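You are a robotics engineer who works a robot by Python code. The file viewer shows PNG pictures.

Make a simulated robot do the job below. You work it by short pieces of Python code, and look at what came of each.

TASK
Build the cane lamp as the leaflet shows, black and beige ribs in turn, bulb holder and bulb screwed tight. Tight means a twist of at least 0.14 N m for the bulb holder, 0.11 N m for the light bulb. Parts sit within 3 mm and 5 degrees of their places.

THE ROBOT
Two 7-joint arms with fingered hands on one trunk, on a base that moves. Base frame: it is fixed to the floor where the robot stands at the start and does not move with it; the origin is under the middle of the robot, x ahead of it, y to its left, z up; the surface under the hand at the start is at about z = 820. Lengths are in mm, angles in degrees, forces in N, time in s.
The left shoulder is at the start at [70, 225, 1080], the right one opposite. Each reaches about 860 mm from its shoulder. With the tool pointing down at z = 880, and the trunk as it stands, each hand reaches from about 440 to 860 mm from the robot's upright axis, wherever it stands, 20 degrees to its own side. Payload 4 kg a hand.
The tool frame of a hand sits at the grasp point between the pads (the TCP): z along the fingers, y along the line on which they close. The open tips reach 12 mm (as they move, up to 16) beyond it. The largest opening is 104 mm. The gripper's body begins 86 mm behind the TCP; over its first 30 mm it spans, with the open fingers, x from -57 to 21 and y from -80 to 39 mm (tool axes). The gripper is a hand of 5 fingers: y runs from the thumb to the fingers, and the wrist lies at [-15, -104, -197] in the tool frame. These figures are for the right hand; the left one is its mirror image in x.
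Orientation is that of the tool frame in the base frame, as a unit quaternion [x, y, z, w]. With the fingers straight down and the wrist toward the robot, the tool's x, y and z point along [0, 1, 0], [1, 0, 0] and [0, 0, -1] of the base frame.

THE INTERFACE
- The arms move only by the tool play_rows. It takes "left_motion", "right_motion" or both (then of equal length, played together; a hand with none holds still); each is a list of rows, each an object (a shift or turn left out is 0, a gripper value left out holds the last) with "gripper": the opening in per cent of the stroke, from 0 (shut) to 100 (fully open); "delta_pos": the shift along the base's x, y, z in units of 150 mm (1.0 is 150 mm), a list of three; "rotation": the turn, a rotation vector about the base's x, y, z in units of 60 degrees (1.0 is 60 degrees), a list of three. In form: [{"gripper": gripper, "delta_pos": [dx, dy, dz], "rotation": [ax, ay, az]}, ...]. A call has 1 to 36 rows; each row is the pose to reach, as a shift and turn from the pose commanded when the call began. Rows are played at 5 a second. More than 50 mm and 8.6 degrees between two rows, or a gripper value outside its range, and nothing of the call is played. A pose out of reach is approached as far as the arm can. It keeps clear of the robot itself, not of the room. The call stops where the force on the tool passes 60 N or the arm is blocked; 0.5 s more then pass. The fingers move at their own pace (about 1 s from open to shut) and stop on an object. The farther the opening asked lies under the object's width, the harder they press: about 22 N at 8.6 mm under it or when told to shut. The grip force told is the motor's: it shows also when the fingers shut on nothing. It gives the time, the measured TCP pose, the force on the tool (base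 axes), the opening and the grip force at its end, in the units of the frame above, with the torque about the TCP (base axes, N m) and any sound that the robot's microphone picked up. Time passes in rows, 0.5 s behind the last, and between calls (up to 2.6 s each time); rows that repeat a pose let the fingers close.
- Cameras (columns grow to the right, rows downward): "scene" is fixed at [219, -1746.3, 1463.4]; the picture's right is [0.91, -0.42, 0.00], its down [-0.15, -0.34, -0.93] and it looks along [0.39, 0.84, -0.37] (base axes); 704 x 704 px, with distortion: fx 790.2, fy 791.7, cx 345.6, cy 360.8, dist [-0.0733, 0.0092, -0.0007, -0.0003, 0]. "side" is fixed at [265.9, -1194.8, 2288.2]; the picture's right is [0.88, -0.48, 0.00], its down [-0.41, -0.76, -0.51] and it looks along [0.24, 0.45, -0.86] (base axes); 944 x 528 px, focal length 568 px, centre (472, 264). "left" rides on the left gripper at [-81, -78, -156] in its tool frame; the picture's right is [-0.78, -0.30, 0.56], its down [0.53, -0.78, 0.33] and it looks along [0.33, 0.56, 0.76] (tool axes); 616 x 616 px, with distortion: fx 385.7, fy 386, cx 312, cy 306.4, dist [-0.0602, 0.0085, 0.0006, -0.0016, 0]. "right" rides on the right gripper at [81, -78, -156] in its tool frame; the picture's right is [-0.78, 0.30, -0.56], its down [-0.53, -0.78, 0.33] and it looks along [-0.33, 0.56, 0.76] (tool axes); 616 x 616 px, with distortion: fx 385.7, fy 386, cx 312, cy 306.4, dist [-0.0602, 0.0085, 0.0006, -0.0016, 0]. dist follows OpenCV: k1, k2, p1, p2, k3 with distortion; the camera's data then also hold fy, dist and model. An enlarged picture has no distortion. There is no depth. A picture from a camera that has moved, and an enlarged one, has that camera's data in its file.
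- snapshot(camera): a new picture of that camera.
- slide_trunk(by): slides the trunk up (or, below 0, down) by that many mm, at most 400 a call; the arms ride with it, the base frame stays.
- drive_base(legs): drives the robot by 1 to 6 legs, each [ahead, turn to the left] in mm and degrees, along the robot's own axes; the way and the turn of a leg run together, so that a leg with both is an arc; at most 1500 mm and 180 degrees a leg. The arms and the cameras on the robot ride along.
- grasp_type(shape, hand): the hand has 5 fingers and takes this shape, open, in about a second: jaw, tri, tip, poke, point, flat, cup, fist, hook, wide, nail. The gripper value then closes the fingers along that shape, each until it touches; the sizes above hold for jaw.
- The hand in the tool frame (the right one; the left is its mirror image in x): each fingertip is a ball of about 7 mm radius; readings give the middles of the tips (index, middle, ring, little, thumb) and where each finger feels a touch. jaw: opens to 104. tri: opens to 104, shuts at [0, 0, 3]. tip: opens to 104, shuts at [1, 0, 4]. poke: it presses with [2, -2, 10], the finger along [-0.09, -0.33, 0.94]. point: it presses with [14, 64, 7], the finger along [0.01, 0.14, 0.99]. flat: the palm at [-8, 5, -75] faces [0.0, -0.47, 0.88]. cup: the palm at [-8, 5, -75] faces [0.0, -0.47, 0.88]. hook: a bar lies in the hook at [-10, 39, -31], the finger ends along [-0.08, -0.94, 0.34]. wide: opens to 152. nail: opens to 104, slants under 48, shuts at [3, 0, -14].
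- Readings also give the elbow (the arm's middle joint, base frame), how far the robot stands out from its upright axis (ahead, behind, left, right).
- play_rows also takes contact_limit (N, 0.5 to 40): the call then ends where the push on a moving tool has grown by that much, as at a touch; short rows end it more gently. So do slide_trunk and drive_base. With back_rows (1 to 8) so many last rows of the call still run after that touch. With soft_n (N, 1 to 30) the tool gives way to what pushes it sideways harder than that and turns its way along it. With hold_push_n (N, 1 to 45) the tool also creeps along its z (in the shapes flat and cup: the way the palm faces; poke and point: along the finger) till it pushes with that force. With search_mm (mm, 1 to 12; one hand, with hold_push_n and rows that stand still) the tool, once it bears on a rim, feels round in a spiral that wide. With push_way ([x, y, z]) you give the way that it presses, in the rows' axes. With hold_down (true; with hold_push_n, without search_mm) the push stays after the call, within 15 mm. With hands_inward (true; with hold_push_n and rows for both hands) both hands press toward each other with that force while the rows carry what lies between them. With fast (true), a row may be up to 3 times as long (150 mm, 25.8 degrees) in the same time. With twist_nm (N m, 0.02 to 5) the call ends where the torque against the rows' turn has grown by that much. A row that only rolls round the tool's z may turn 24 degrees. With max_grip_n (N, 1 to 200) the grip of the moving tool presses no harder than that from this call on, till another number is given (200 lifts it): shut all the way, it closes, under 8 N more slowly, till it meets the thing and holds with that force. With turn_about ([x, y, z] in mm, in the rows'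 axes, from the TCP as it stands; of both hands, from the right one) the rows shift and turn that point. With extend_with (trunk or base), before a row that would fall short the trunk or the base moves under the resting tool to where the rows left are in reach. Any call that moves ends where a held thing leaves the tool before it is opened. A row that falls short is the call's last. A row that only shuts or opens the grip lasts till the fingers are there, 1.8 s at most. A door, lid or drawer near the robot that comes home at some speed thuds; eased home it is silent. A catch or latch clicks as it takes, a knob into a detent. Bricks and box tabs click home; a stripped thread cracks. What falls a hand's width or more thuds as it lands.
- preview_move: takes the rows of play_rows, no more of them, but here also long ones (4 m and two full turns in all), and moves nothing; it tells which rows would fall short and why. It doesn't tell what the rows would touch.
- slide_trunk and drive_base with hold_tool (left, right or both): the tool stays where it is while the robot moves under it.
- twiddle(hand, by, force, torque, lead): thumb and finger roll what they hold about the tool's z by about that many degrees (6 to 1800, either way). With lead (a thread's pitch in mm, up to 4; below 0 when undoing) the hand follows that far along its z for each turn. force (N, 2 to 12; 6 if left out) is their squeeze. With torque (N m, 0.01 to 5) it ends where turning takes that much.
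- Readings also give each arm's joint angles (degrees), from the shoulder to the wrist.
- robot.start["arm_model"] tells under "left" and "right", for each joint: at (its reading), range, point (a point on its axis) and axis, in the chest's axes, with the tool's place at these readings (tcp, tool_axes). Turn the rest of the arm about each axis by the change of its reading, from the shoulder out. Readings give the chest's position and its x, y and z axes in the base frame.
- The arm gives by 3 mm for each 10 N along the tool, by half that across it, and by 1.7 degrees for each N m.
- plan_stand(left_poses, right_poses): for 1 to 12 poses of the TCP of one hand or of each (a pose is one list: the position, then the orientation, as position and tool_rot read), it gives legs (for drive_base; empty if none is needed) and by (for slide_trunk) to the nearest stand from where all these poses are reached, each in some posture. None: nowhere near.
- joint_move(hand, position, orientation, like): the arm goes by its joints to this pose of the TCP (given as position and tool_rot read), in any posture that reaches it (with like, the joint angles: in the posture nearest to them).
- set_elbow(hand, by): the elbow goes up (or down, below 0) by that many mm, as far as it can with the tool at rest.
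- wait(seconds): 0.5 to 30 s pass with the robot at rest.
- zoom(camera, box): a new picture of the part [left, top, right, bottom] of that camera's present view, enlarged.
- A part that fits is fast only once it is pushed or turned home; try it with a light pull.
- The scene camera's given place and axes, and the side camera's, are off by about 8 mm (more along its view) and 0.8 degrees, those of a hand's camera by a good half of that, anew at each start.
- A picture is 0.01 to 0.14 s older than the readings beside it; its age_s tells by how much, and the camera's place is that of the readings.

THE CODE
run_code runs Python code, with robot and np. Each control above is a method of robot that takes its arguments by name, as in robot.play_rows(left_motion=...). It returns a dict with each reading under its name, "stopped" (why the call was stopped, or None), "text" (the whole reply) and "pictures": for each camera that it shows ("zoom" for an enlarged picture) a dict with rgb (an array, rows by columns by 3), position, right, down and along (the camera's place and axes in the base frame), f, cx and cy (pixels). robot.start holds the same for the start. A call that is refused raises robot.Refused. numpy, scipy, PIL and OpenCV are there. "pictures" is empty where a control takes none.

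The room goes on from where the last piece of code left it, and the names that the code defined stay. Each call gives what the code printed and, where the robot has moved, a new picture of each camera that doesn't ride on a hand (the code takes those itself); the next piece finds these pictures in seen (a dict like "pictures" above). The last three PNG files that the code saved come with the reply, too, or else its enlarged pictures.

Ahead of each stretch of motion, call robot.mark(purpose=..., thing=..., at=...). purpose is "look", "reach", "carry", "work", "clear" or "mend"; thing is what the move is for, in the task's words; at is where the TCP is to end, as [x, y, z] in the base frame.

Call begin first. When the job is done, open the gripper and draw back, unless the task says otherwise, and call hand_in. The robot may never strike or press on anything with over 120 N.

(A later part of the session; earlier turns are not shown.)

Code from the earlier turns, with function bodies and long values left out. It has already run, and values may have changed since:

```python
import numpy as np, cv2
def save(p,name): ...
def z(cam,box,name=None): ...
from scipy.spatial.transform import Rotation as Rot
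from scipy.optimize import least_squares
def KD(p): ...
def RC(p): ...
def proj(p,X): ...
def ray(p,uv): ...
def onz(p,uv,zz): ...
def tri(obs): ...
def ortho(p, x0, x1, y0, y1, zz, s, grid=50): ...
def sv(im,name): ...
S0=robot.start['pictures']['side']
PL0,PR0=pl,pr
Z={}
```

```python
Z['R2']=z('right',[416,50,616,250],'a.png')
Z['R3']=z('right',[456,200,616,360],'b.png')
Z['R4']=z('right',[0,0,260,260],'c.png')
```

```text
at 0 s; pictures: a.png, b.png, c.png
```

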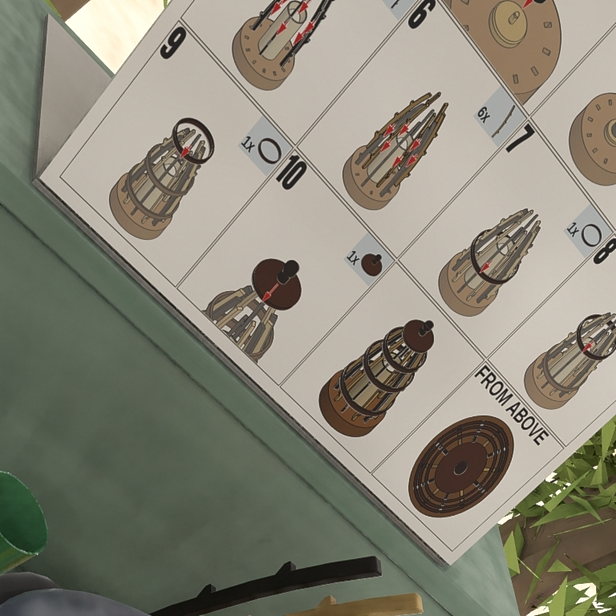

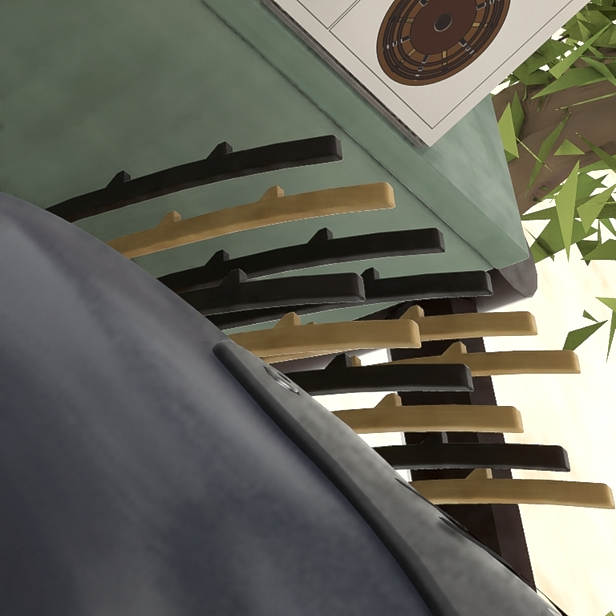

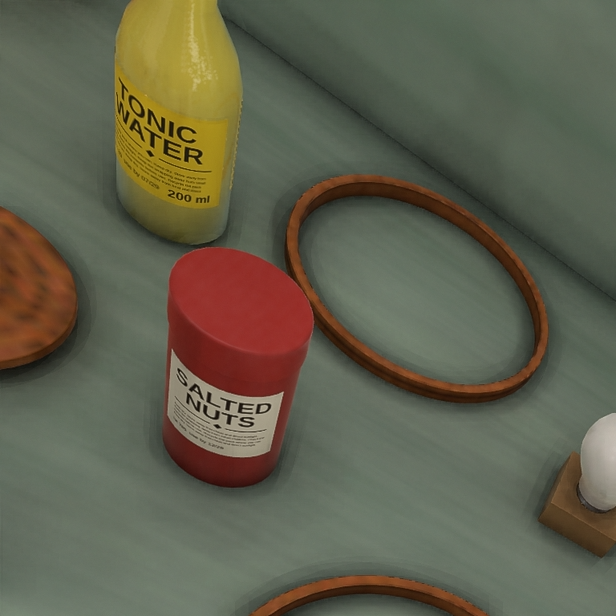

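```python
Z['leaf_scene']=z('scene',[410,130,680,360]); Z['leaf_side']=z('side',[560,90,780,310])
Z['ribs_scene']=z('scene',[405,310,615,530]); Z['ribs_side']=z('side',[540,270,720,410])
Z['mid_side']=z('side',[340,150,600,310]); Z['left_side']=z('side',[240,30,480,190]); Z['left_scene']=z('scene',[20,215,220,415])
for k,p in Z.items():
    p['cam']='side' if k.endswith('side') else 'scene' if k.endswith('scene') else 'left' if (k.endswith('left') or k[0]=='L') else 'right'
PL0['cam']='left';PR0['cam']='right'
OBS=[]
def ob(pic,**kw):
    p=Z[pic] if isinstance(pic,str) else pic
    for k,uv in kw.items(): OBS.append((p,k,np.array(uv[:2],float),uv[2] if len(uv)>2 else 1.5))
ob('base_side',s0=(453,86),s1=(545,100),s2=(610,147),s3=(633,216),s4=(604,289),s5=(531,346),s6=(433,371),s7=(338,357),s8=(272,306),s9=(253,235),s10=(285,163),s11=(358,109),stud=(434,194),barN=(84,122))
ob('base_scene',s11=(285,306),s0=(382,299),s1=(467,307),s2=(519,327),s3=(525,357),s4=(475,387),s7=(194,409),s8=(141,386),s9=(146,356),s10=(198,326),stud=(331,314),barN=(20,334),barF=(667,226),nutF=(665,118))
ob('hold_side',nutF=(765,128),barF=(836,407))
ob('L1',s1=(476,74),s0=(373,188),s11=(352,323),s10=(424,459),s9=(590,566))
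ob('L2',barN=(409,247),nutN=(374,510)); ob('L3',barF=(492,254),nutF=(97,424,3))
ob('left_side',nutN=(220,338)); ob('left_scene',nutN=(119,317))
ob('leaf_scene',lfBL=(28,447),lfBR=(439,606),lfC=(404,525)); ob('leaf_side',lfBL=(245,249),lfBR=(503,502),lfC=(492,442)); ob('R2',lfBL=(61,178),lfBR=(453,551),lfC=(460,468))
for pic,F,B in [('ribs_scene',[(72,70),(128,96),(189,125),(253,155),(322,188),(396,221)],[(201,41),(258,66),(322,93),(388,121),(458,150),(533,183)]),
 ('ribs_side',[(308,106),(355,155),(402,206),(451,258),(501,312),(552,366)],[(400,42),(446,89),(493,138),(543,189),(593,240),(645,293)]),
 ('R3',[(362,287),(417,334),(470,378),(520,419),(567,459),(611,496)],[(338,148),(392,196),(442,241),(489,283),(534,324),(577,362)])]:
    ob(pic,**{f'F{i}':(*F[i],2.5) for i in range(6)},**{f'B{i}':(*B[i],2.5) for i in range(6)})
ob('crate_side',cNL=(175,194),cFL=(401,50),cFR=(631,318),cNR=(403,481),scL=(283,29),scR=(531,328))
ob('crate_scene',cNL=(24,302),cFL=(379,217),cFR=(656,407),cNR=(252,532),scL=(195,24),scR=(462,196),cNLb=(34,420,2))
ob('R1',cNL=(206,523,2),cNLb=(104,538,2))
ob('bulb_scene',bulb=(200,236,3),blkNL=(108,348),blkFR=(302,366)); ob('bulb_right',bulb=(336,246,3),blkNL=(152,358),blkNR=(317,456)); ob('mid_side',bulb=(497,244),blkNL=(460,266),blkNR=(492,298),blkFR=(536,273))
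CAMS=['scene','side','left','right']
COR={c:np.zeros(6) for c in CAMS}
def fix(p,cor=None):
    c=(COR if cor is None else cor)[p['cam']]; R=RC(p); q=dict(p)
    q['position']=np.array(p['position'])+c[:3]@R
    R2=Rot.from_rotvec(np.radians(c[3:])).as_matrix().T@R
    q['right'],q['down'],q['along']=R2; return q
PT={}; EXTRA=[]; KNOWN={}
def BA(verbose=True):
    names=sorted({k for _,k,_,_ in OBS if k not in KNOWN and sum(1 for o in OBS if o[1]==k)>=2})
    x0=[np.concatenate([COR[c] for c in CAMS])]
    for n in names: x0.append(PT[n] if n in PT else tri([(fix(p),uv) for p,k,uv,_ in OBS if k==n])[0])
    x0=np.concatenate(x0); idx={n:i for i,n in enumerate(names)}
    groups={}
    for p,k,uv,s in OBS:
        if k in idx or k in KNOWN: groups.setdefault(id(p),[p,[],[],[]]); g=groups[id(p)]; g[1].append(k); g[2].append(uv); g[3].append(s)
    def res(x,det=False):
        cor={c:x[6*i:6*i+6] for i,c in enumerate(CAMS)}; P=x[24:].reshape(-1,3); r=[];D=[]
        get=lambda k: KNOWN[k] if k in KNOWN else P[idx[k]]
        for p,ks,uv,s in groups.values():
            e=(proj(fix(p,cor),[get(k) for k in ks])-np.array(uv)); r.append((e/np.array(s)[:,None]).ravel())
            if det: D+= [(p['cam'],k,ee) for k,ee,ss in zip(ks,e,s) if np.linalg.norm(ee)>2.5*ss]
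        if det: return D
        for c in CAMS:
            sg=np.array([4,4,7,.46,.46,.46]) if c in('scene','side') else np.array([2.5,2.5,3.5,.27,.27,.27])
            r.append(cor[c]/sg)
        for f in EXTRA: r.append(np.atleast_1d(f(get)))
        return np.concatenate(r)
    s=least_squares(res,x0,loss='soft_l1',f_scale=2.0)
    for i,c in enumerate(CAMS): COR[c]=s.x[6*i:6*i+6]
    for n in names: PT[n]=s.x[24+3*idx[n]:27+3*idx[n]]
    if verbose:
        print('cost',round(s.cost,1),'n',len(s.fun)-len(x0)); 
        for c in CAMS: print(c,np.round(COR[c],2).tolist())
        print('outliers',res(s.x,True))
    return s
EXTRA.append(lambda g:np.array([g(f's{i}')[2]-g('s0')[2] for i in (1,2,3,4,7,8,9,10,11)])/0.4)
EXTRA.append(lambda g:np.array([g(k)[2]-g('cNL')[2] for k in ('cFL','cFR','cNR')]+[g('barN')[2]-g('barF')[2],g('nutN')[2]-g('nutF')[2],g('scL')[2]-g('scR')[2]])/0.5)
s=BA()
for k in sorted(PT): print(k,PT[k])
```

```text
cost 796.3 n 110
scene [-2.51, 0.22, 6.47, -0.11, 0.63, 0.87]
side [14.08, -6.42, -4.05, -0.3, -0.7, 1.5]
left [21.7, 58.31, 1.76, 7.78, -2.46, -0.04]
right [3.75, -3.87, -3.68, -0.37, -0.05, 0.76]
outliers [('side', 's0', array([ 6.2, 17.7])), ('side', 's1', array([-1. , 49.3])), ('side', 's9', array([-10.1, -55.1])), ('side', 's10', array([  6.9, -50.8])), ('side', 's11', array([  4.1, -18.1])), ('side', 'barN', array([-20. ,   0.5])), ('scene', 's11', array([ 8.4, -6.4])), ('scene', 's0', array([1.5, 7.2])), ('scene', 's1', array([-13.6,  18.7])), ('scene', 's9', array([ 8.5, -4.3])), ('scene', 's10', array([ 21.6, -18.9])), ('scene', 'barN', array([-18.6,   3.9])), ('side', 'barF', array([-3.3,  2.7])), ('left', 's1', array([-6. , -3.9])), ('left', 's0', array([-0.8, 29.3])), ('left', 's11', array([ 4.6, 45.6])), ('left', 's10', array([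 3.7, 13.5])), ('left', 'barN', array([-0.9, -5.3])), ('left', 'barF', array([ -6.8, -13.5])), ('side', 'cNR', array([-4.8,  2.2])), ('side', 'blkNR', array([-0.8,  4. ]))]
B0 [ 883.8 -764.4 1054.2]
B1 [ 887.9 -807.7 1054.6]
B2 [ 893.  -851.3 1054.4]
B3 [ 898.1 -894.7 1054.3]
B4 [ 902.8 -937.9 1054.5]
B5 [ 907.8 -981.4 1054.3]
F0 [ 804.6 -773.4 1054.7]
F1 [ 809.4 -816.6 1054.7]
F2 [ 814.3 -860.2 1054.7]
F3 [ 819.2 -903.6 1054.8]
F4 [ 824.1 -947.3 1054.6]
F5 [ 829.3 -990.3 1054.7]
barF [709.3 344.8 840.3]
barN [399.7 312.3 840.5]
blkFR [ 765.5 -370.5  845.5]
blkNL [ 708.8 -331.6  848.4]
blkNR [ 713.5 -379.8  849.5]
bulb [ 736.2 -352.6  892.1]
cFL [ 689.7 -497.2  903.3]
cFR [ 724.1 -800.2  903.4]
cNL [ 460.1 -522.   903.2]
cNLb [ 460.  -520.9  826.9]
cNR [ 496.8 -824.4  903. ]
lfBL [ 968.2 -491.  1042.5]
lfBR [1013.1 -888.7 1041.4]
lfC [1027.3 -837.1 1073.8]
nutF [758.4 531.8 843.1]
nutN [359.2 350.1 843.1]
s0 [550.6 213.  861.4]
s1 [571.8 169.6 861.7]
s10 [485.9 245.9 861.1]
s11 [517.  241.7 861.2]
s2 [597.1 156.5 861.3]
s3 [589.8 115.5 861.2]
s4 [562.2  84.7 861.2]
s7 [451.5 107.4 861.4]
s8 [437.3 147.6 861.4]
s9 [454.4 231.9 849.3]
scL [ 577.1 -508.3 1049.3]
scR [ 611.8 -814.  1049.1]
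stud [518.1 153.2 879.5]
at 0 s; pictures: 035_zoom.png, 036_zoom.png, 037_zoom.png
```

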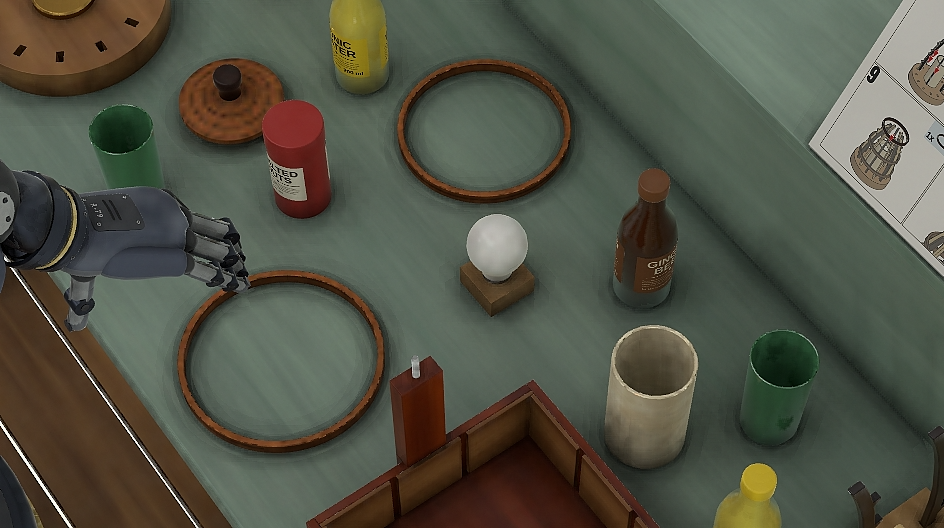

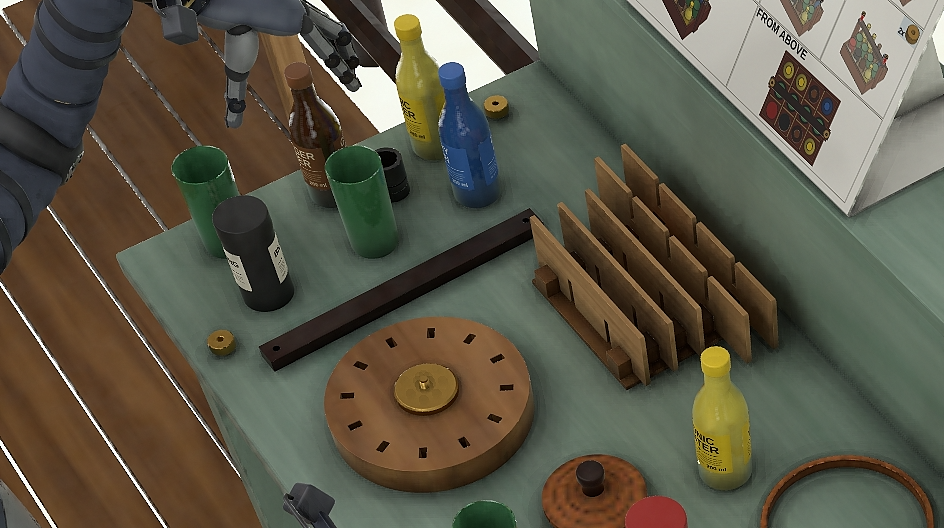

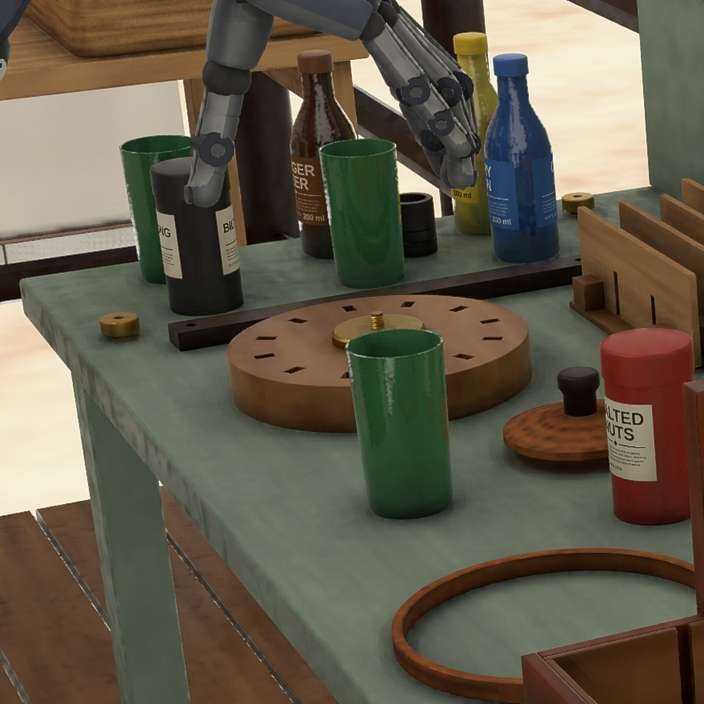

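```python
for c in CAMS: COR[c]=np.zeros(6)
for p,k,uv,s in OBS:
    if k[0]=='s' and k[1].isdigit(): print(p['cam'],k,onz(p,uv,858)[0])
```

```text
side s0 [547.8 216.  858. ]
side s1 [579.6 189.5 858. ]
side s2 [593.6 151.1 858. ]
side s3 [586.8 110.3 858. ]
side s4 [560.1  78.7 858. ]
side s5 [521.2  64.5 858. ]
side s6 [480.4  71.3 858. ]
side s7 [448.5  97.  858. ]
side s8 [434.4 136.1 858. ]
side s9 [441.4 176.8 858. ]
side s10 [467.9 208.7 858. ]
side s11 [506.7 222.9 858. ]
scene s11 [488.1 242.3 858. ]
scene s0 [529.1 234.9 858. ]
scene s1 [561.  207.4 858. ]
scene s2 [575.7 169.  858. ]
scene s3 [569.  125.9 858. ]
scene s4 [541.3  94.3 858. ]
scene s7 [429.8 113.8 858. ]
scene s8 [414.2 153.8 858. ]
scene s9 [422.  194.6 858. ]
scene s10 [448.7 228.5 858. ]
left s1 [587.4 164.5 858. ]
left s0 [573.5 202.7 858. ]
left s11 [542.6 228.8 858. ]
left s10 [502.5 235.7 858. ]
left s9 [464.3 221.6 858. ]
at 0 s; pictures: none, as the robot has not moved
```

```python
m={'s1':'s2','s0':'s1','s11':'s0','s10':'s11','s9':'s10'}
OBS[:]=[(p,m[k] if (p is Z['L1']) else k,uv,s) for p,k,uv,s in OBS]
PT.clear()
s=BA()
for k in sorted(PT): print(k,PT[k])
```

```text
cost 24.4 n 110
scene [4.92, 2.45, 4.9, -0.2, 0.32, -0.01]
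side [-0.67, -0.97, -1.36, -0.18, -0.2, 0.35]
left [0.97, 0.25, -0.26, 0.17, 0.16, 0.25]
right [-0.2, -0.14, -3.84, -0.09, -0.17, 0.04]
outliers [('side', 'cNR', array([-6.5,  2.2])), ('side', 'blkNR', array([-0.9,  4.2]))]
B0 [ 887.4 -758.8 1050.7]
B1 [ 892.1 -802.2 1051.3]
B2 [ 897.9 -845.9 1051.4]
B3 [ 903.6 -889.4 1051.5]
B4 [ 908.9 -932.7 1051.9]
B5 [ 914.6 -976.2 1051.9]
F0 [ 807.8 -769.1 1051. ]
F1 [ 813.2 -812.4 1051.3]
F2 [ 818.6 -856.1 1051.4]
F3 [ 824.2 -899.5 1051.7]
F4 [ 829.6 -943.3 1051.7]
F5 [ 835.5 -986.4 1052. ]
barF [702.3 350.  828.3]
barN [398.1 303.5 828.3]
blkFR [ 766.3 -365.9  836.9]
blkNL [ 708.8 -327.5  839.1]
blkNR [ 714.4 -376.2  840.3]
bulb [ 736.3 -348.2  883.7]
cFL [ 690.9 -493.9  895. ]
cFR [ 730.  -796.1  895.3]
cNL [ 459.9 -524.   894.9]
cNLb [ 459.9 -523.1  817.3]
cNR [ 500.4 -824.6  894.7]
lfBL [ 969.1 -483.3 1037.7]
lfBR [1019.8 -881.8 1038.8]
lfC [1033.  -829.5 1071.2]
nutF [748.4 539.9 828.6]
nutN [350.7 344.5 828.6]
s0 [544.5 226.  847.8]
s1 [576.2 199.  847.7]
s10 [464.2 219.1 847.9]
s11 [503.5 233.4 847.8]
s2 [590.3 159.8 847.9]
s3 [583.7 118.9 847.7]
s4 [556.3  87.5 847.8]
s7 [444.6 106.9 847.8]
s8 [429.8 146.5 847.8]
s9 [437.4 187.4 847.7]
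scL [ 575.2 -507.7 1042.4]
scR [ 614.5 -811.9 1042.4]
stud [510.7 154.2 866.2]
at 0 s; pictures: none, as the robot has not moved
```

```python
def T(**kw):
    return tri([(fix(Z[k]),uv) for k,uv in kw.items()])
def circ(p,uvs,zz):
    P=onz(fix(p),uvs,zz)[:,:2]
    s=least_squares(lambda x:np.linalg.norm(P-x[:2],axis=1)-x[2],[*P.mean(0),20]); return s.x,np.abs(s.fun).max()
print('holder top',T(hold_side=(501,260),base_scene=(389,123),hold_left=(234,313)))
print('cup top',T(hold_side=(426,275),base_scene=(299,39),hold_left=(336,320)))
print('brown cap',T(hold_side=(292,49),left_scene=(314,54)))
print('blue cap',T(hold_side=(660,48),left_scene=(510,58)))
print('yellow cap',T(left_side=(406,23),left_scene=(469,36)))
print('cup2',T(left_side=(200,164),left_scene=(161,145)))
print('black can',T(left_side=(240,213),left_scene=(190,166)))
print('cup3 ',T(mid_side=(121,128),base_scene=(360,364)))
print('knob',T(base_side=(832,411),base_scene=(668,413)))
print('red can',T(mid_side=(294,123),crate_scene=(130,33),R4=(240,298)))
print('yellow2 cap',T(left_side=(715,355),left_scene=(0,0))[0])
print('tube top',T(mid_side=(654,361),bulb_scene=(551,262)))
print('cup4',T(mid_side=(784,357),ribs_scene=(0,163)))
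print('brown2 cap',T(mid_side=(654,181),crate_scene=(561,17)))
print('yellow3 cap',T(crate_side=(627,148),crate_scene=(655,181)))
print(circ(Z['hold_left'],[(187,315),(235,258),(200,278),(200,352),(225,366)],872))
print(circ(Z['hold_left'],[(199,313),(235,272),(235,352)],872))
print(circ(Z['hold_left'],[(245,330),(345,213),(428,305),(335,427),(270,255),(400,385)],935))
print('tube',circ(Z['mid_side'],[(610,362),(698,362),(654,325),(654,398)],957))
```

```text
holder top (array([596.4, 479.5, 858.3]), [0.9, 1.1, 1.5])
cup top (array([549.1, 414.6, 920.9]), [0.7, 0.1, 0.7])
brown cap (array([537.5, 510.2, 977.9]), [0.5, 0.5])
blue cap (array([679. , 433.1, 977.4]), [0.7, 0.7])
yellow cap (array([664.8, 523.3, 978.8]), [0.1, 0.1])
cup2 (array([409.3, 496. , 919.3]), [0.6, 0.6])
black can (array([420.8, 400.9, 923.8]), [0.1, 0.1])
cup3  (array([482.5, -91.8, 922.4]), [0.0, 0.0])
knob (array([608.5, -35.2, 867.3]), [0.1, 0.1])
red can (array([ 623.2, -164.8,  926. ]), [1.2, 0.9, 1.0])
yellow2 cap [ 443.3 -375.2 1272. ]
tube top (array([ 775.6, -549.9,  940. ]), [0.6, 0.6])
cup4 (array([ 873.8, -592.3,  927.7]), [4.4, 4.4])
brown2 cap (array([ 853.5, -415.3,  982.2]), [0.3, 0.3])
yellow3 cap (array([ 776.2, -701. ,  981.8]), [0.5, 0.5])
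(array([589.8, 472.1,  17.9]), np.float64(0.33708793175757634))
(array([589.2, 471.9,  13.4]), np.float64(8.171241461241152e-14))
(array([543.9, 408.6,  27.5]), np.float64(0.7112485004698428))
tube (array([ 768.5, -557.9,   35.9]), np.float64(0.5796885066685036))
at 0 s; pictures: none, as the robot has not moved
```

```python
Z['rob_side']=z('side',[60,60,460,420],'a.png'); Z['rob_side']['cam']='side'
Z['rh_side']=z('side',[290,170,420,260],'b.png'); Z['rh_side']['cam']='side'
Z['rh_scene']=z('scene',[0,110,190,300],'c.png'); Z['rh_scene']['cam']='scene'
```

```text
at 0 s; pictures: a.png, b.png, c.png
```

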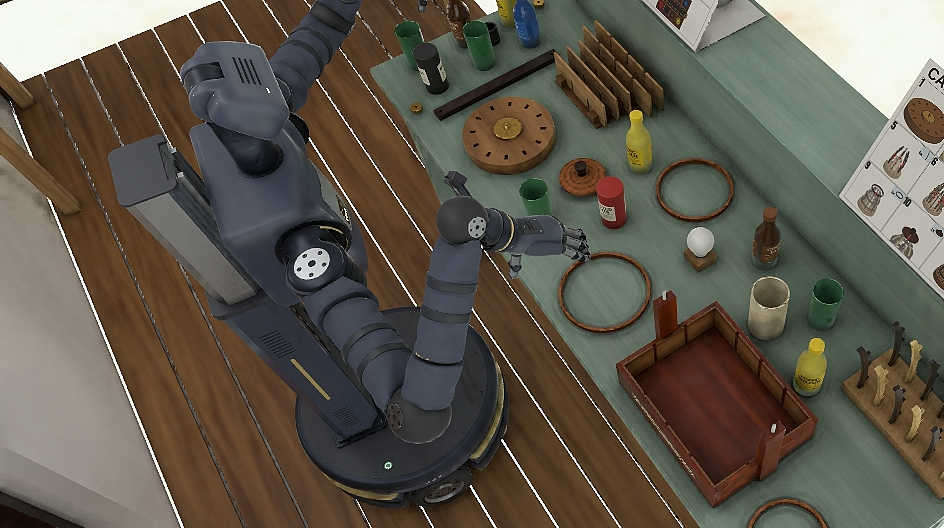

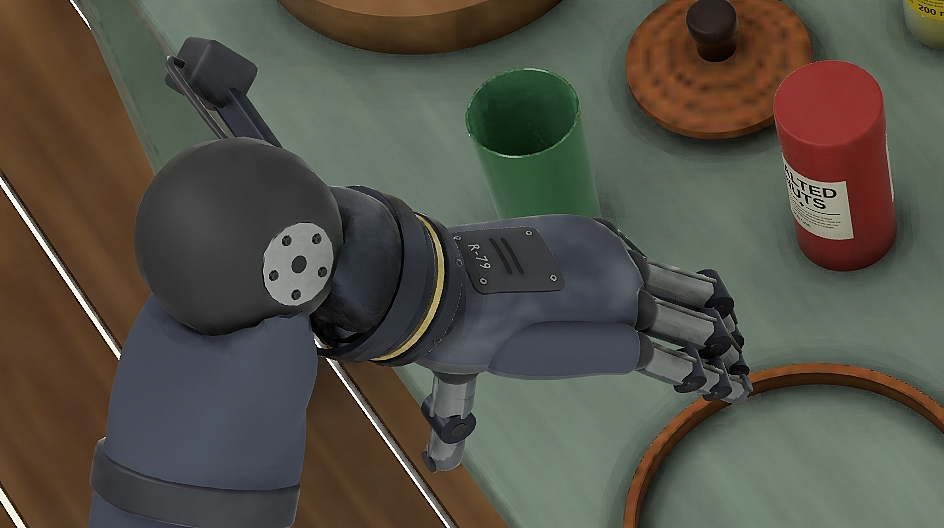

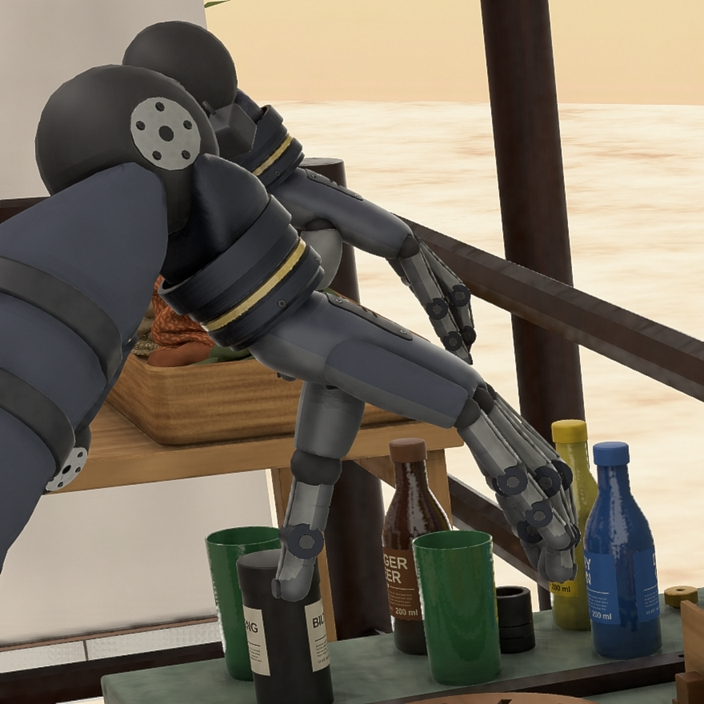

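```python
robot.mark(purpose='reach',thing='bulb holder',at=[596,480,850])
r=robot.grasp_type(shape='tip',hand='right'); print(r['text'])
Z['rh_side']=z('side',[290,170,420,260],'a.png'); Z['rh_side']['cam']='side'
Z['rh_scene']=z('scene',[40,160,180,300],'b.png'); Z['rh_scene']['cam']='scene'
p=robot.snapshot(camera='right')['pictures']['right']; save(p,'c.png')
```

```text
time: 0.9
left_position: [499.0, 352.3, 1077.7]
left_tool_rot: [0.707, 0.707, 0.0, 0.0]
left_wrist_force: [0.2, 0.4, -1.1]
left_moment: [0.01, -0.01, -0.01]
left_grip_width: 103.7
left_grasp_force: 0.0
left_shape: jaw
left_fingertips: [[-6.3, 57.9, 3.0], [11.1, 59.3, 4.2], [28.3, 59.7, 0.1], [42.7, 57.1, -19.5], [0.6, -59.0, 1.7]]
left_joint angles: [67.7, 54.0, -18.1, 109.0, 64.6, -114.8, 28.7]
left_elbow: [261.6, 487.5, 1020.5]
right_position: [412.1, -393.0, 1115.7]
right_tool_rot: [0.707, 0.707, 0.0, -0.001]
right_wrist_force: [0.3, -0.8, 0.3]
right_moment: [0.01, -0.01, -0.02]
right_grip_width: 103.4
right_grasp_force: 0.0
right_shape: tip
right_fingertips: [[-0.4, 57.7, 3.2], [-8.9, -4.0, -42.2], [-24.3, -7.5, -50.6], [-36.1, -9.1, -54.8], [0.6, -59.5, 1.8]]
right_joint angles: [95.7, 81.6, -47.9, 114.5, -89.3, 101.8, -148.6]
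right_elbow: [130.5, -549.5, 1099.7]
trunk travel left (down, up): [-575.0, 365.0]
robot x, y, heading: [-0.3, -0.9, 0.2]
stands out: [575.0, 270.0, 568.0, 619.0]
chest position: [0.6, 0.2, 1080.4]
chest axes: [[1.0, 0.0, -0.0001], [0.0, 1.0, 0.0], [0.0001, 0.0, 1.0]]
at 1 s; pictures: scene, side, a.png, b.png, c.png
```

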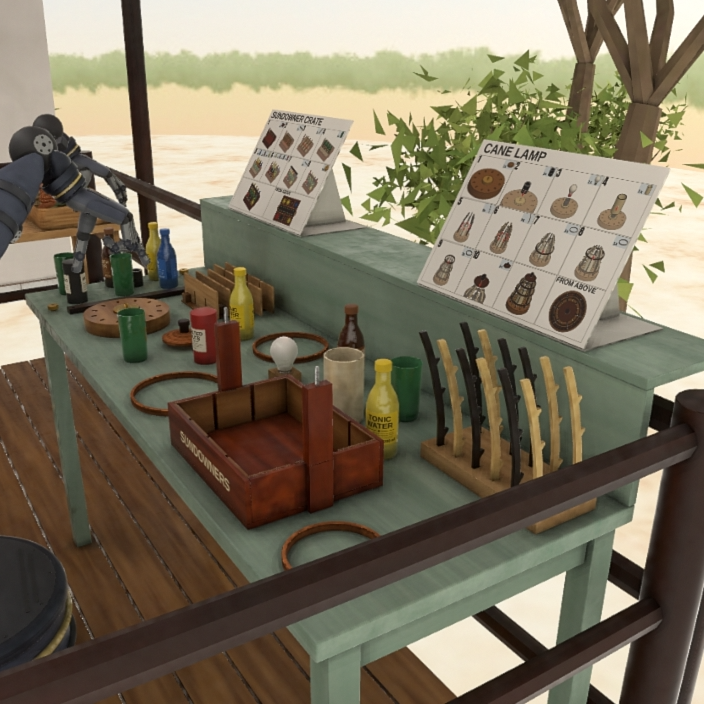

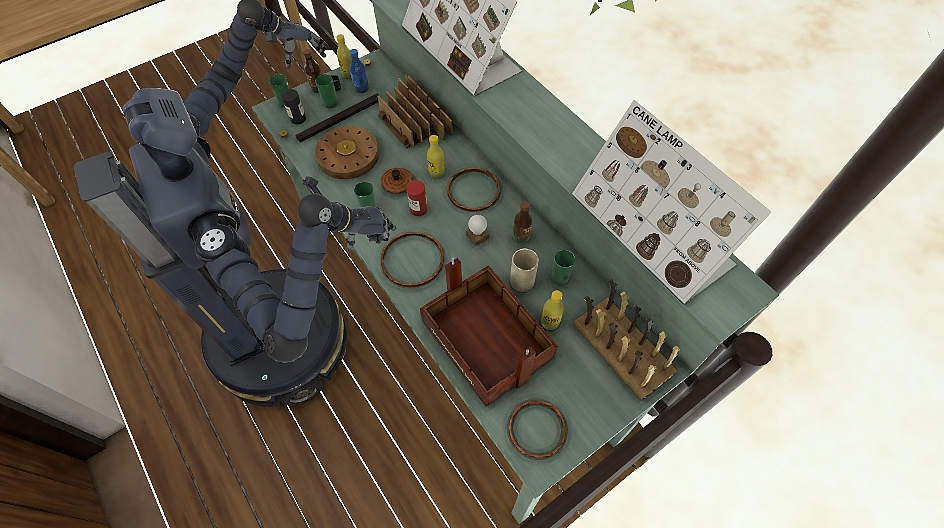

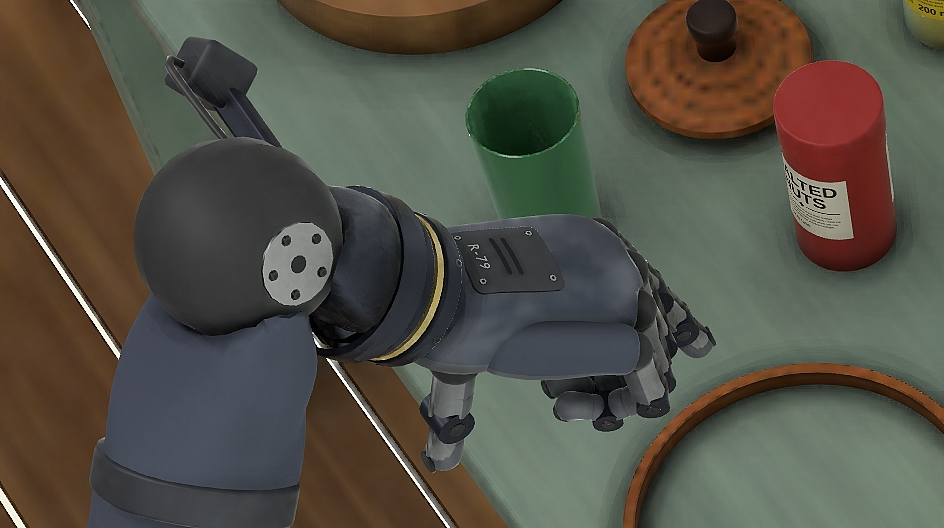

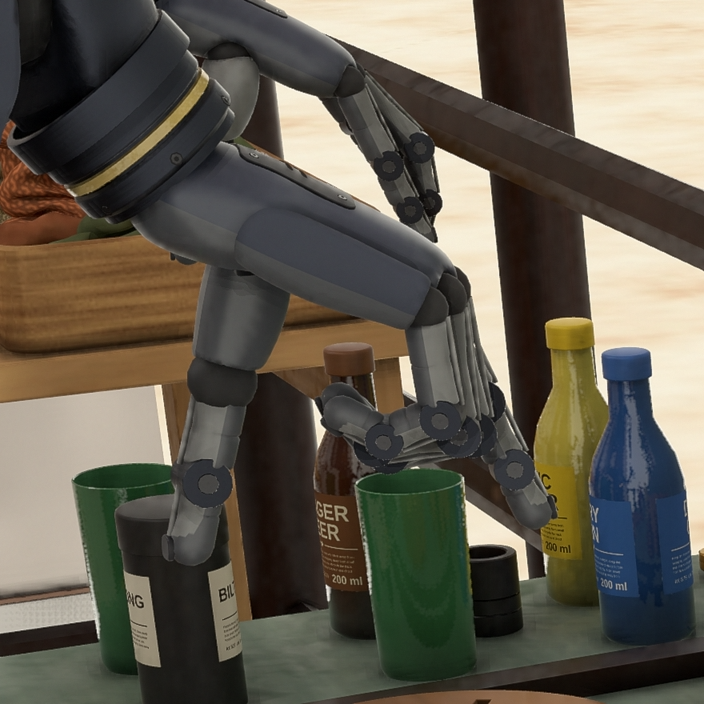

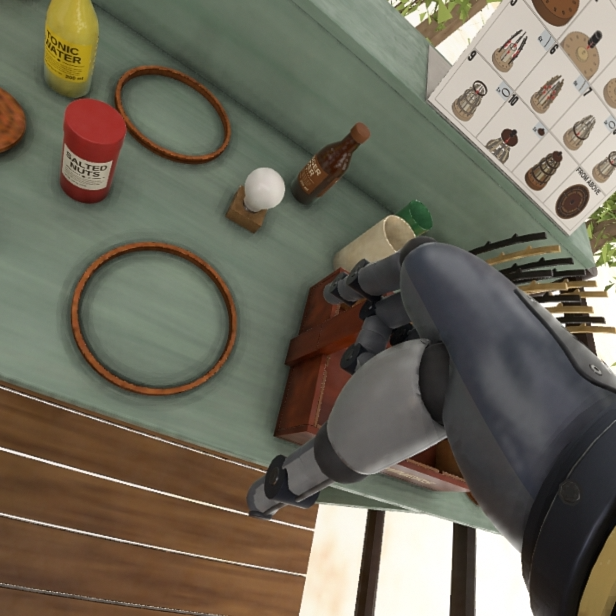

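```python
ST=dict(r)
def pose(h,st=None):
    st=st or ST; return np.array(st[h+'_position'],float),Rot.from_quat(st[h+'_tool_rot']).as_matrix()
def mark(p,X,col=(255,0,0),rad=None,im=None):
    im=p['rgb'].copy() if im is None else im; q=fix(p); X=np.atleast_2d(X)
    for x,uv in zip(X,proj(q,X)):
        if not np.all(np.abs(uv)<1e4): continue
        c=tuple(int(round(v*16)) for v in uv)
        cv2.circle(im,c,20,col,-1,cv2.LINE_AA,4)
        if rad: cv2.circle(im,c,int(16*rad*p['f']/((x-q['position'])@q['along'])),col,1,cv2.LINE_AA,4)
    return im
P,R=pose('right'); tips=P+np.array(r['right_fingertips'])@R.T
sv(mark(Z['rh_scene'],tips,rad=7),'a.png'); sv(mark(Z['rh_side'],tips,rad=7),'b.png')
pz=z('right',[220,270,480,530]); pz['cam']='right'; sv(mark(pz,tips,rad=7),'c.png')
def tl(**kw):
    X,e=T(**kw); return (X-P)@R,e
print('thumbIP',tl(rh_scene=(204,484),rh_side=(452,428)))
print('thumbMCP',tl(rh_scene=(222,385),rh_side=(457,372)))
print('idxDIP',tl(rh_scene=(513,468),rh_side=(685,337)))
print('litPIP',tl(rh_scene=(440,421),rh_side=(653,408)))
print('litDIP',tl(rh_scene=(385,441),rh_side=(607,423)))
print('litMCP',tl(rh_scene=(430,305),rh_side=(645,355)))
```

```text
thumbIP (array([ -5. , -53. , -14.2]), [0.3, 0.3])
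thumbMCP (array([ -3.4, -43.4, -47. ]), [0.5, 0.5])
idxDIP (array([-6.8, 50.5, -9.6]), [0.3, 0.3])
litPIP (array([-52.5,  19.8, -39.3]), [0.1, 0.1])
litDIP (array([-45.9,   1.8, -32.8]), [0.4, 0.4])
litMCP (array([-53.8,  20.9, -78.5]), [0.8, 0.8])
at 1 s; pictures: a.png, b.png, c.png
```

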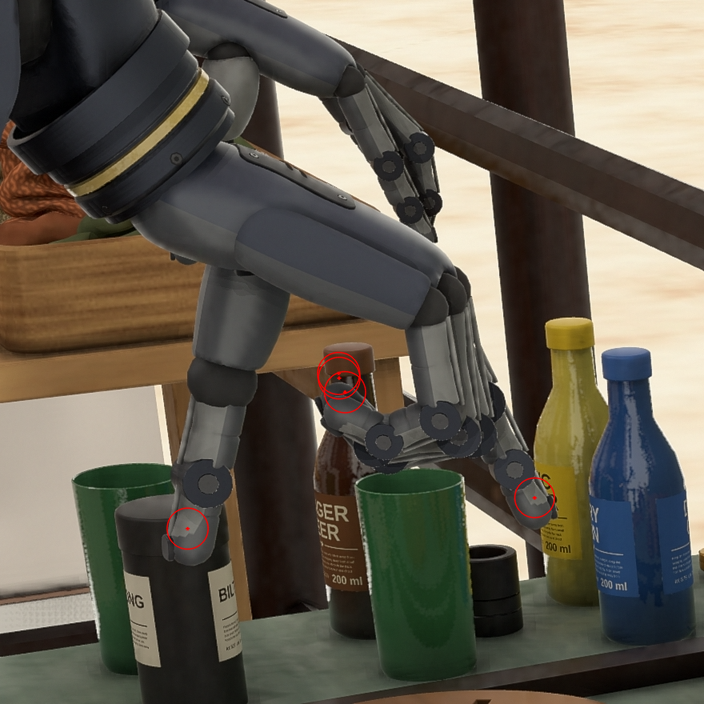

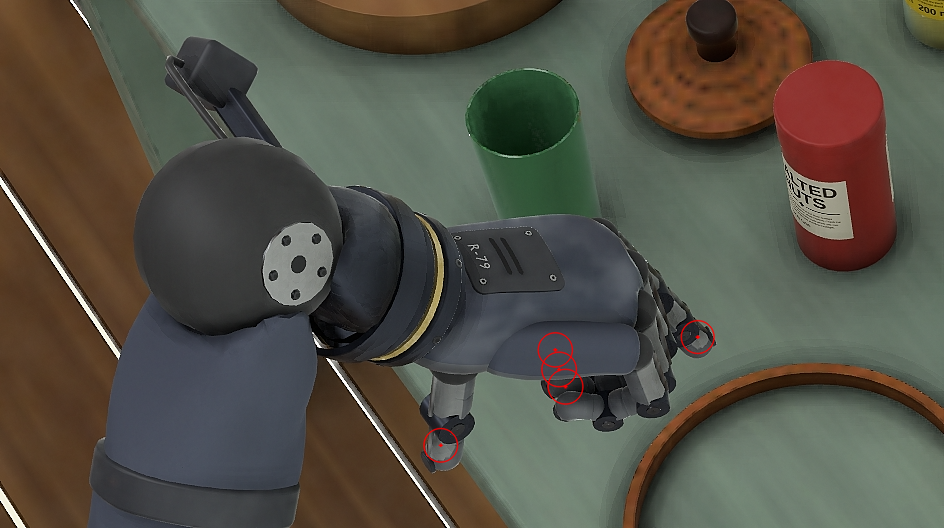

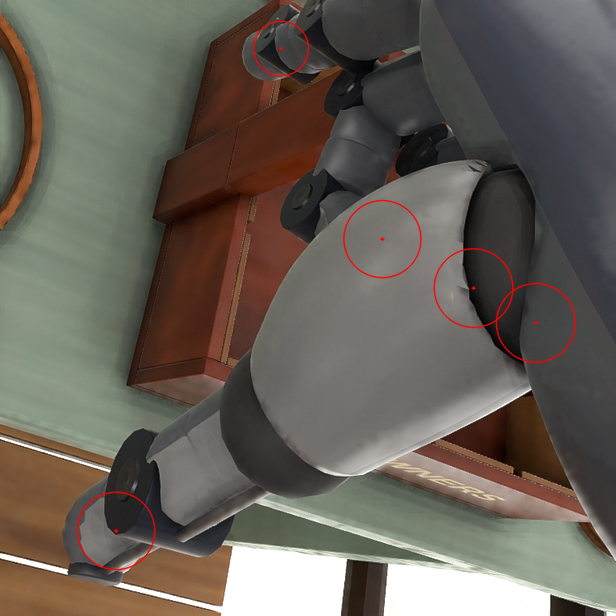

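```python
KNOWN['rt0']=tips[4]; KNOWN['ri0']=tips[0]
ob('rh_scene',rt0=(190,542,3),ri0=(532,506,3)); ob('rh_side',rt0=(444,455,4),ri0=(700,343,4)); ob(pz,rt0=(102,538,6),ri0=(270,54,6))
s=BA()
for k in ['stud','s0','cNLb','bulb','F0','B5']: print(k,PT[k])
hold=T(hold_side=(501,260),base_scene=(389,123),hold_left=(234,313))[0]
cup=T(hold_side=(426,275),base_scene=(299,39),hold_left=(336,320))[0]
brown=T(hold_side=(292,49),left_scene=(314,54))[0]; blue=T(hold_side=(660,48),left_scene=(510,58))[0]; yel=T(left_side=(406,23),left_scene=(469,36))[0]
cup2=T(left_side=(200,164),left_scene=(161,145))[0]; can=T(left_side=(240,213),left_scene=(190,166))[0]
print(hold,cup,brown,blue,yel)
# bottle profile from the blue bottle in the scene picture
q=fix(Z['left_scene']); dist=(blue-q['position'])@q['along']; sc=dist/q['f']; print('mm/px',sc,'body r',(558-489)/2*sc,'cap r',(527-493)/2*sc)
def caps(hand,w):
    a=w/2+7; f=a/59
    C=[((0.6,-a,2),(0,-(a*0.85+3),-19),8),((0,-(a*0.85+3),-19),(2,-(22+21*f),-51),10),((2,-(22+21*f),-51),(0,-35,-90),14),
       ((0,a,3),(0,a*0.75+8,-14),8),((0,a*0.75+8,-14),(4,25+15*f,-42),9),((4,25+15*f,-42),(8,25,-88),10)]
    for x,xp,y,zp in ((-12,-10,28,-42),(-29,-27,26,-42),(-47,-40,20,-44)):
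        C+=[((x,y-2,-88),(x,y,zp),10),((x,y,zp),(xp,y-21,zp+8),9),((xp,y-21,zp+8),(xp+2,-7,-50),8)]
    for x in (7,-8,-25,-43): C+=[((x,22,-92),(x*0.7-5,-55,-128),15)]
    C+=[((-15,-62,-141),(-15,-104,-197),45),((86,-86,-167),(86,-86,-167),25),((20,-75,-160),(86,-86,-167),9)]
    pts=[];rs=[]
    for p0,p1,rr in C:
        for t in np.linspace(0,1,6): pts.append(np.array(p0)*(1-t)+np.array(p1)*t); rs.append(rr)
    pts=np.array(pts,float)
    if hand=='left': pts[:,0]*=-1
    return pts,np.array(rs,float)
def Rdown(psi):
    c,s=np.cos(np.radians(psi)),np.sin(np.radians(psi))
    return np.array([[-s,c,0],[c,s,0],[0,0,-1.]]).T
TZ=820
def bottle(c): return [(c[0],c[1],TZ,TZ+95,26),(c[0],c[1],TZ,TZ+110,22),(c[0],c[1],TZ,TZ+122,17),(c[0],c[1],TZ,TZ+164,13)]
OB={'brown':bottle(brown),'blue':bottle(blue),'yel':bottle(yel),'cup':[(cup[0],cup[1],TZ,cup[2],29)],'cup2':[(cup2[0],cup2[1],TZ,cup2[2],29)],'can':[(can[0],can[1],TZ,can[2],27)]}
def clear(hand,P,R,w,obs=None):
    pts,rs=caps(hand,w); W=P+pts@R.T; out={}
    for n,L in (obs or OB).items():
        d=1e9
        for x,y,z0,z1,rr in L:
            dr=np.hypot(W[:,0]-x,W[:,1]-y)-rr; dz=W[:,2]-z1
            dd=np.where((dr>0)&(dz>0),np.hypot(dr,dz),np.maximum(dr,dz))-rs; d=min(d,dd.min())
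        out[n]=round(float(d),1)
    return out
for hand in ('left','right'):
    for psi in range(-180,180,10):
        cs=[clear(hand,np.array([hold[0],hold[1],hold[2]-8+dz]),Rdown(psi),52) for dz in range(0,170,10)]
        mn={k:min(c[k] for c in cs) for k in cs[0]}
        if min(mn.values())>-3: print(hand,psi,mn)
```

```text
cost 28.8 n 122
scene [4.41, -0.53, 6.31, -0.17, 0.32, 0.01]
side [-1.09, -2.92, -2.37, -0.15, -0.2, 0.37]
left [-0.63, -0.83, -3.03, 0.25, 0.08, 0.21]
right [1.86, -1.61, -5.5, -0.06, -0.19, 0.06]
outliers [('side', 'cNR', array([-6.3,  2.4])), ('side', 'blkNR', array([-0.9,  4.4]))]
stud [511.  154.2 870.7]
s0 [544.8 226.  852.3]
cNLb [ 460.4 -522.4  821.6]
bulb [ 736.  -348.   888.1]
F0 [ 807.6 -767.9 1054.5]
B5 [ 914.2 -974.8 1055.2]
[596.6 478.9 863. ] [549.3 414.  925.4] [537.8 509.6 982.4] [679.1 432.6 981.8] [665.  522.6 983.3]
mm/px 0.8036449120596866 body r 27.725749466059188 cap r 13.661963505014672
left -90 {'brown': 16.8, 'blue': 8.2, 'yel': 0.0, 'cup': 14.5, 'cup2': 110.4, 'can': 136.6}
left -80 {'brown': 11.0, 'blue': 11.8, 'yel': 9.4, 'cup': 19.2, 'cup2': 97.3, 'can': 140.0}
left -70 {'brown': 4.6, 'blue': 17.8, 'yel': 7.7, 'cup': 23.4, 'cup2': 87.4, 'can': 125.8}
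left 130 {'brown': -0.5, 'blue': -1.1, 'yel': 41.9, 'cup': 4.1, 'cup2': 100.6, 'can': 104.4}
right 10 {'brown': -0.1, 'blue': 18.8, 'yel': 13.7, 'cup': 16.8, 'cup2': 83.2, 'can': 76.7}
right 20 {'brown': 8.2, 'blue': 12.5, 'yel': 11.9, 'cup': 13.0, 'cup2': 87.4, 'can': 77.7}
right 30 {'brown': 14.0, 'blue': 8.5, 'yel': 11.7, 'cup': 8.5, 'cup2': 81.6, 'can': 81.1}
right 40 {'brown': 19.9, 'blue': 7.6, 'yel': 13.3, 'cup': 5.2, 'cup2': 79.7, 'can': 86.7}
right 50 {'brown': 25.7, 'blue': 10.0, 'yel': 15.0, 'cup': 3.3, 'cup2': 81.6, 'can': 86.0}
right 60 {'brown': 30.5, 'blue': 15.0, 'yel': 10.9, 'cup': 3.1, 'cup2': 87.5, 'can': 79.9}
right 70 {'brown': 26.8, 'blue': 20.2, 'yel': 7.5, 'cup': 4.8, 'cup2': 97.4, 'can': 78.2}
right 80 {'brown': 22.5, 'blue': 22.8, 'yel': 1.2, 'cup': 7.8, 'cup2': 110.5, 'can': 80.7}
at 1 s; pictures: none, as the robot has not moved
```

```python
Z['rib1']=z('scene',[405,322,535,452],'a.png'); Z['rib1']['cam']='scene'
Z['rib2']=z('scene',[480,345,620,485],'b.png'); Z['rib2']['cam']='scene'
Z['rib3']=z('side',[560,275,700,405],'c.png'); Z['rib3']['cam']='side'
```

```text
at 1 s; pictures: a.png, b.png, c.png
```

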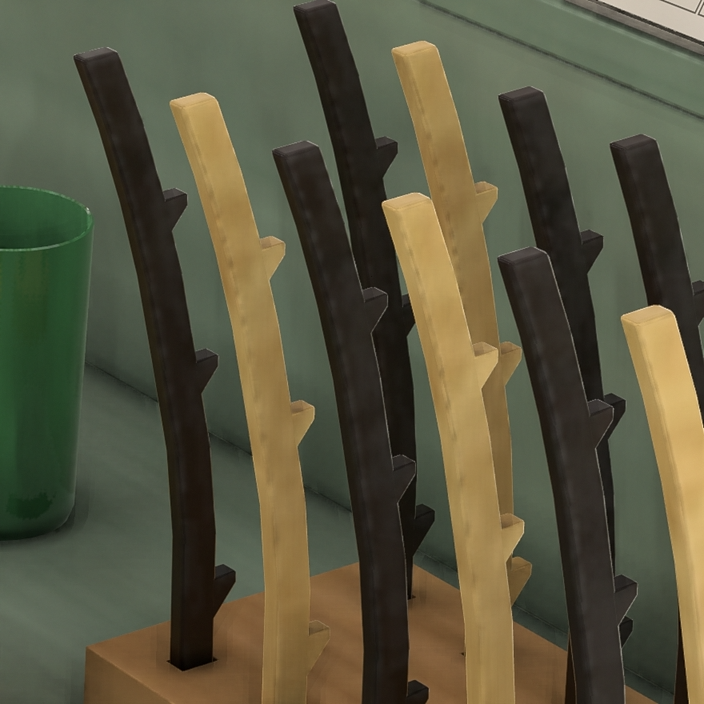

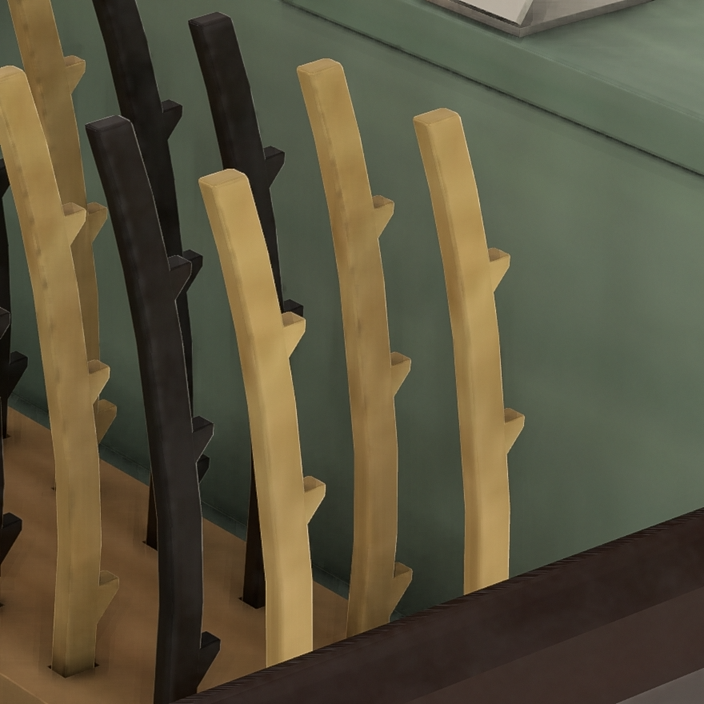

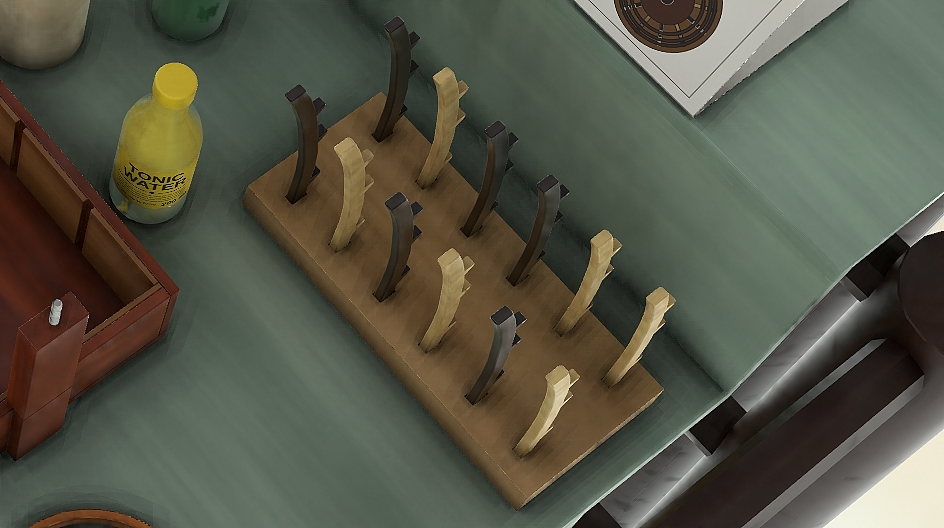

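```python
d=PT['F0']-PT['F5']; TA=np.degrees(np.arctan2(-d[0],d[1])); d=PT['B0']-PT['B5']; print(TA,np.degrees(np.arctan2(-d[0],d[1])))
def plane_view(p,O,e1,e2,a0,a1,b0,b1,s,grid=10):
    H=int((b1-b0)*s);W=int((a1-a0)*s); v,u=np.mgrid[0:H,0:W]
    X=O+(a0+u/s)[...,None]*e1+(b1-v/s)[...,None]*e2
    q=proj(fix(p),X.reshape(-1,3)).reshape(H,W,2).astype(np.float32)
    im=cv2.remap(p['rgb'],q[...,0],q[...,1],cv2.INTER_CUBIC)
    if grid:
        ov=im.copy()
        for b in np.arange(np.ceil(b0/grid)*grid,b1,grid):
            r=int(round((b1-b)*s)); cv2.line(ov,(0,r),(W,r),(255,255,255),1); cv2.putText(im,str(int(b)),(0,r-2),0,0.35,(255,255,255),1)
        for a in np.arange(np.ceil(a0/grid)*grid,a1,grid):
            c=int(round((a-a0)*s)); cv2.line(ov,(c,0),(c,H),(255,255,255),1); cv2.putText(im,str(int(a)),(c+1,10),0,0.35,(255,255,255),1)
        im=cv2.addWeighted(im,0.8,ov,0.2,0)
    return im
U=np.array([np.cos(np.radians(TA)),np.sin(np.radians(TA)),0]); V=np.array([-U[1],U[0],0]); EZ=np.array([0,0,1.])
ims=[plane_view(Z[pic],PT[k]-3.5*V,U,EZ,-25,60,-225,15,4.5) for k,pic in (('F0','rib1'),('F1','rib1'),('F3','rib2'))]
sv(np.hstack(ims),'a.png')
print(T(rib1=(192,663),rib3=(296,197)),T(rib2=(73,670),rib3=(428,346)))
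print('rack',T(rib1=(86,648),rib3=(246,188)))
S=fix(Z['rob_side'])
for nm,uv in dict(TL=(372,67)).items(): print(nm,onz(S,uv,821))
S0['cam']='side'; C0=robot.start['pictures']['scene']; C0['cam']='scene'
print('table FR',tri([(fix(S0),(528,489)),(fix(C0),(316,643))]))
print('post top',tri([(fix(S0),(752,349)),(fix(C0),(698,397))]))
print('shelf corner',tri([(fix(S0),(700,372)),(fix(C0),(645,372))]))
```

```text
7.265761806659757 7.13531987987186
(array([ 852.6, -762.9,  848.3]), [0.3, 0.3]) (array([ 868.1, -893.9,  848.5]), [0.8, 0.8])
rack (array([ 827. , -741.1,  848.5]), [1.0, 1.0])
TL [[300.3 535.2 821. ]]
table FR (array([  499.5, -1050.8,   796.5]), [8.1, 8.1])
post top (array([ 1091.2, -1054.8,  1011.1]), [4.0, 4.0])
shelf corner (array([  935. , -1062.5,  1073.4]), [22.5, 22.5])
at 1 s; pictures: a.png
```

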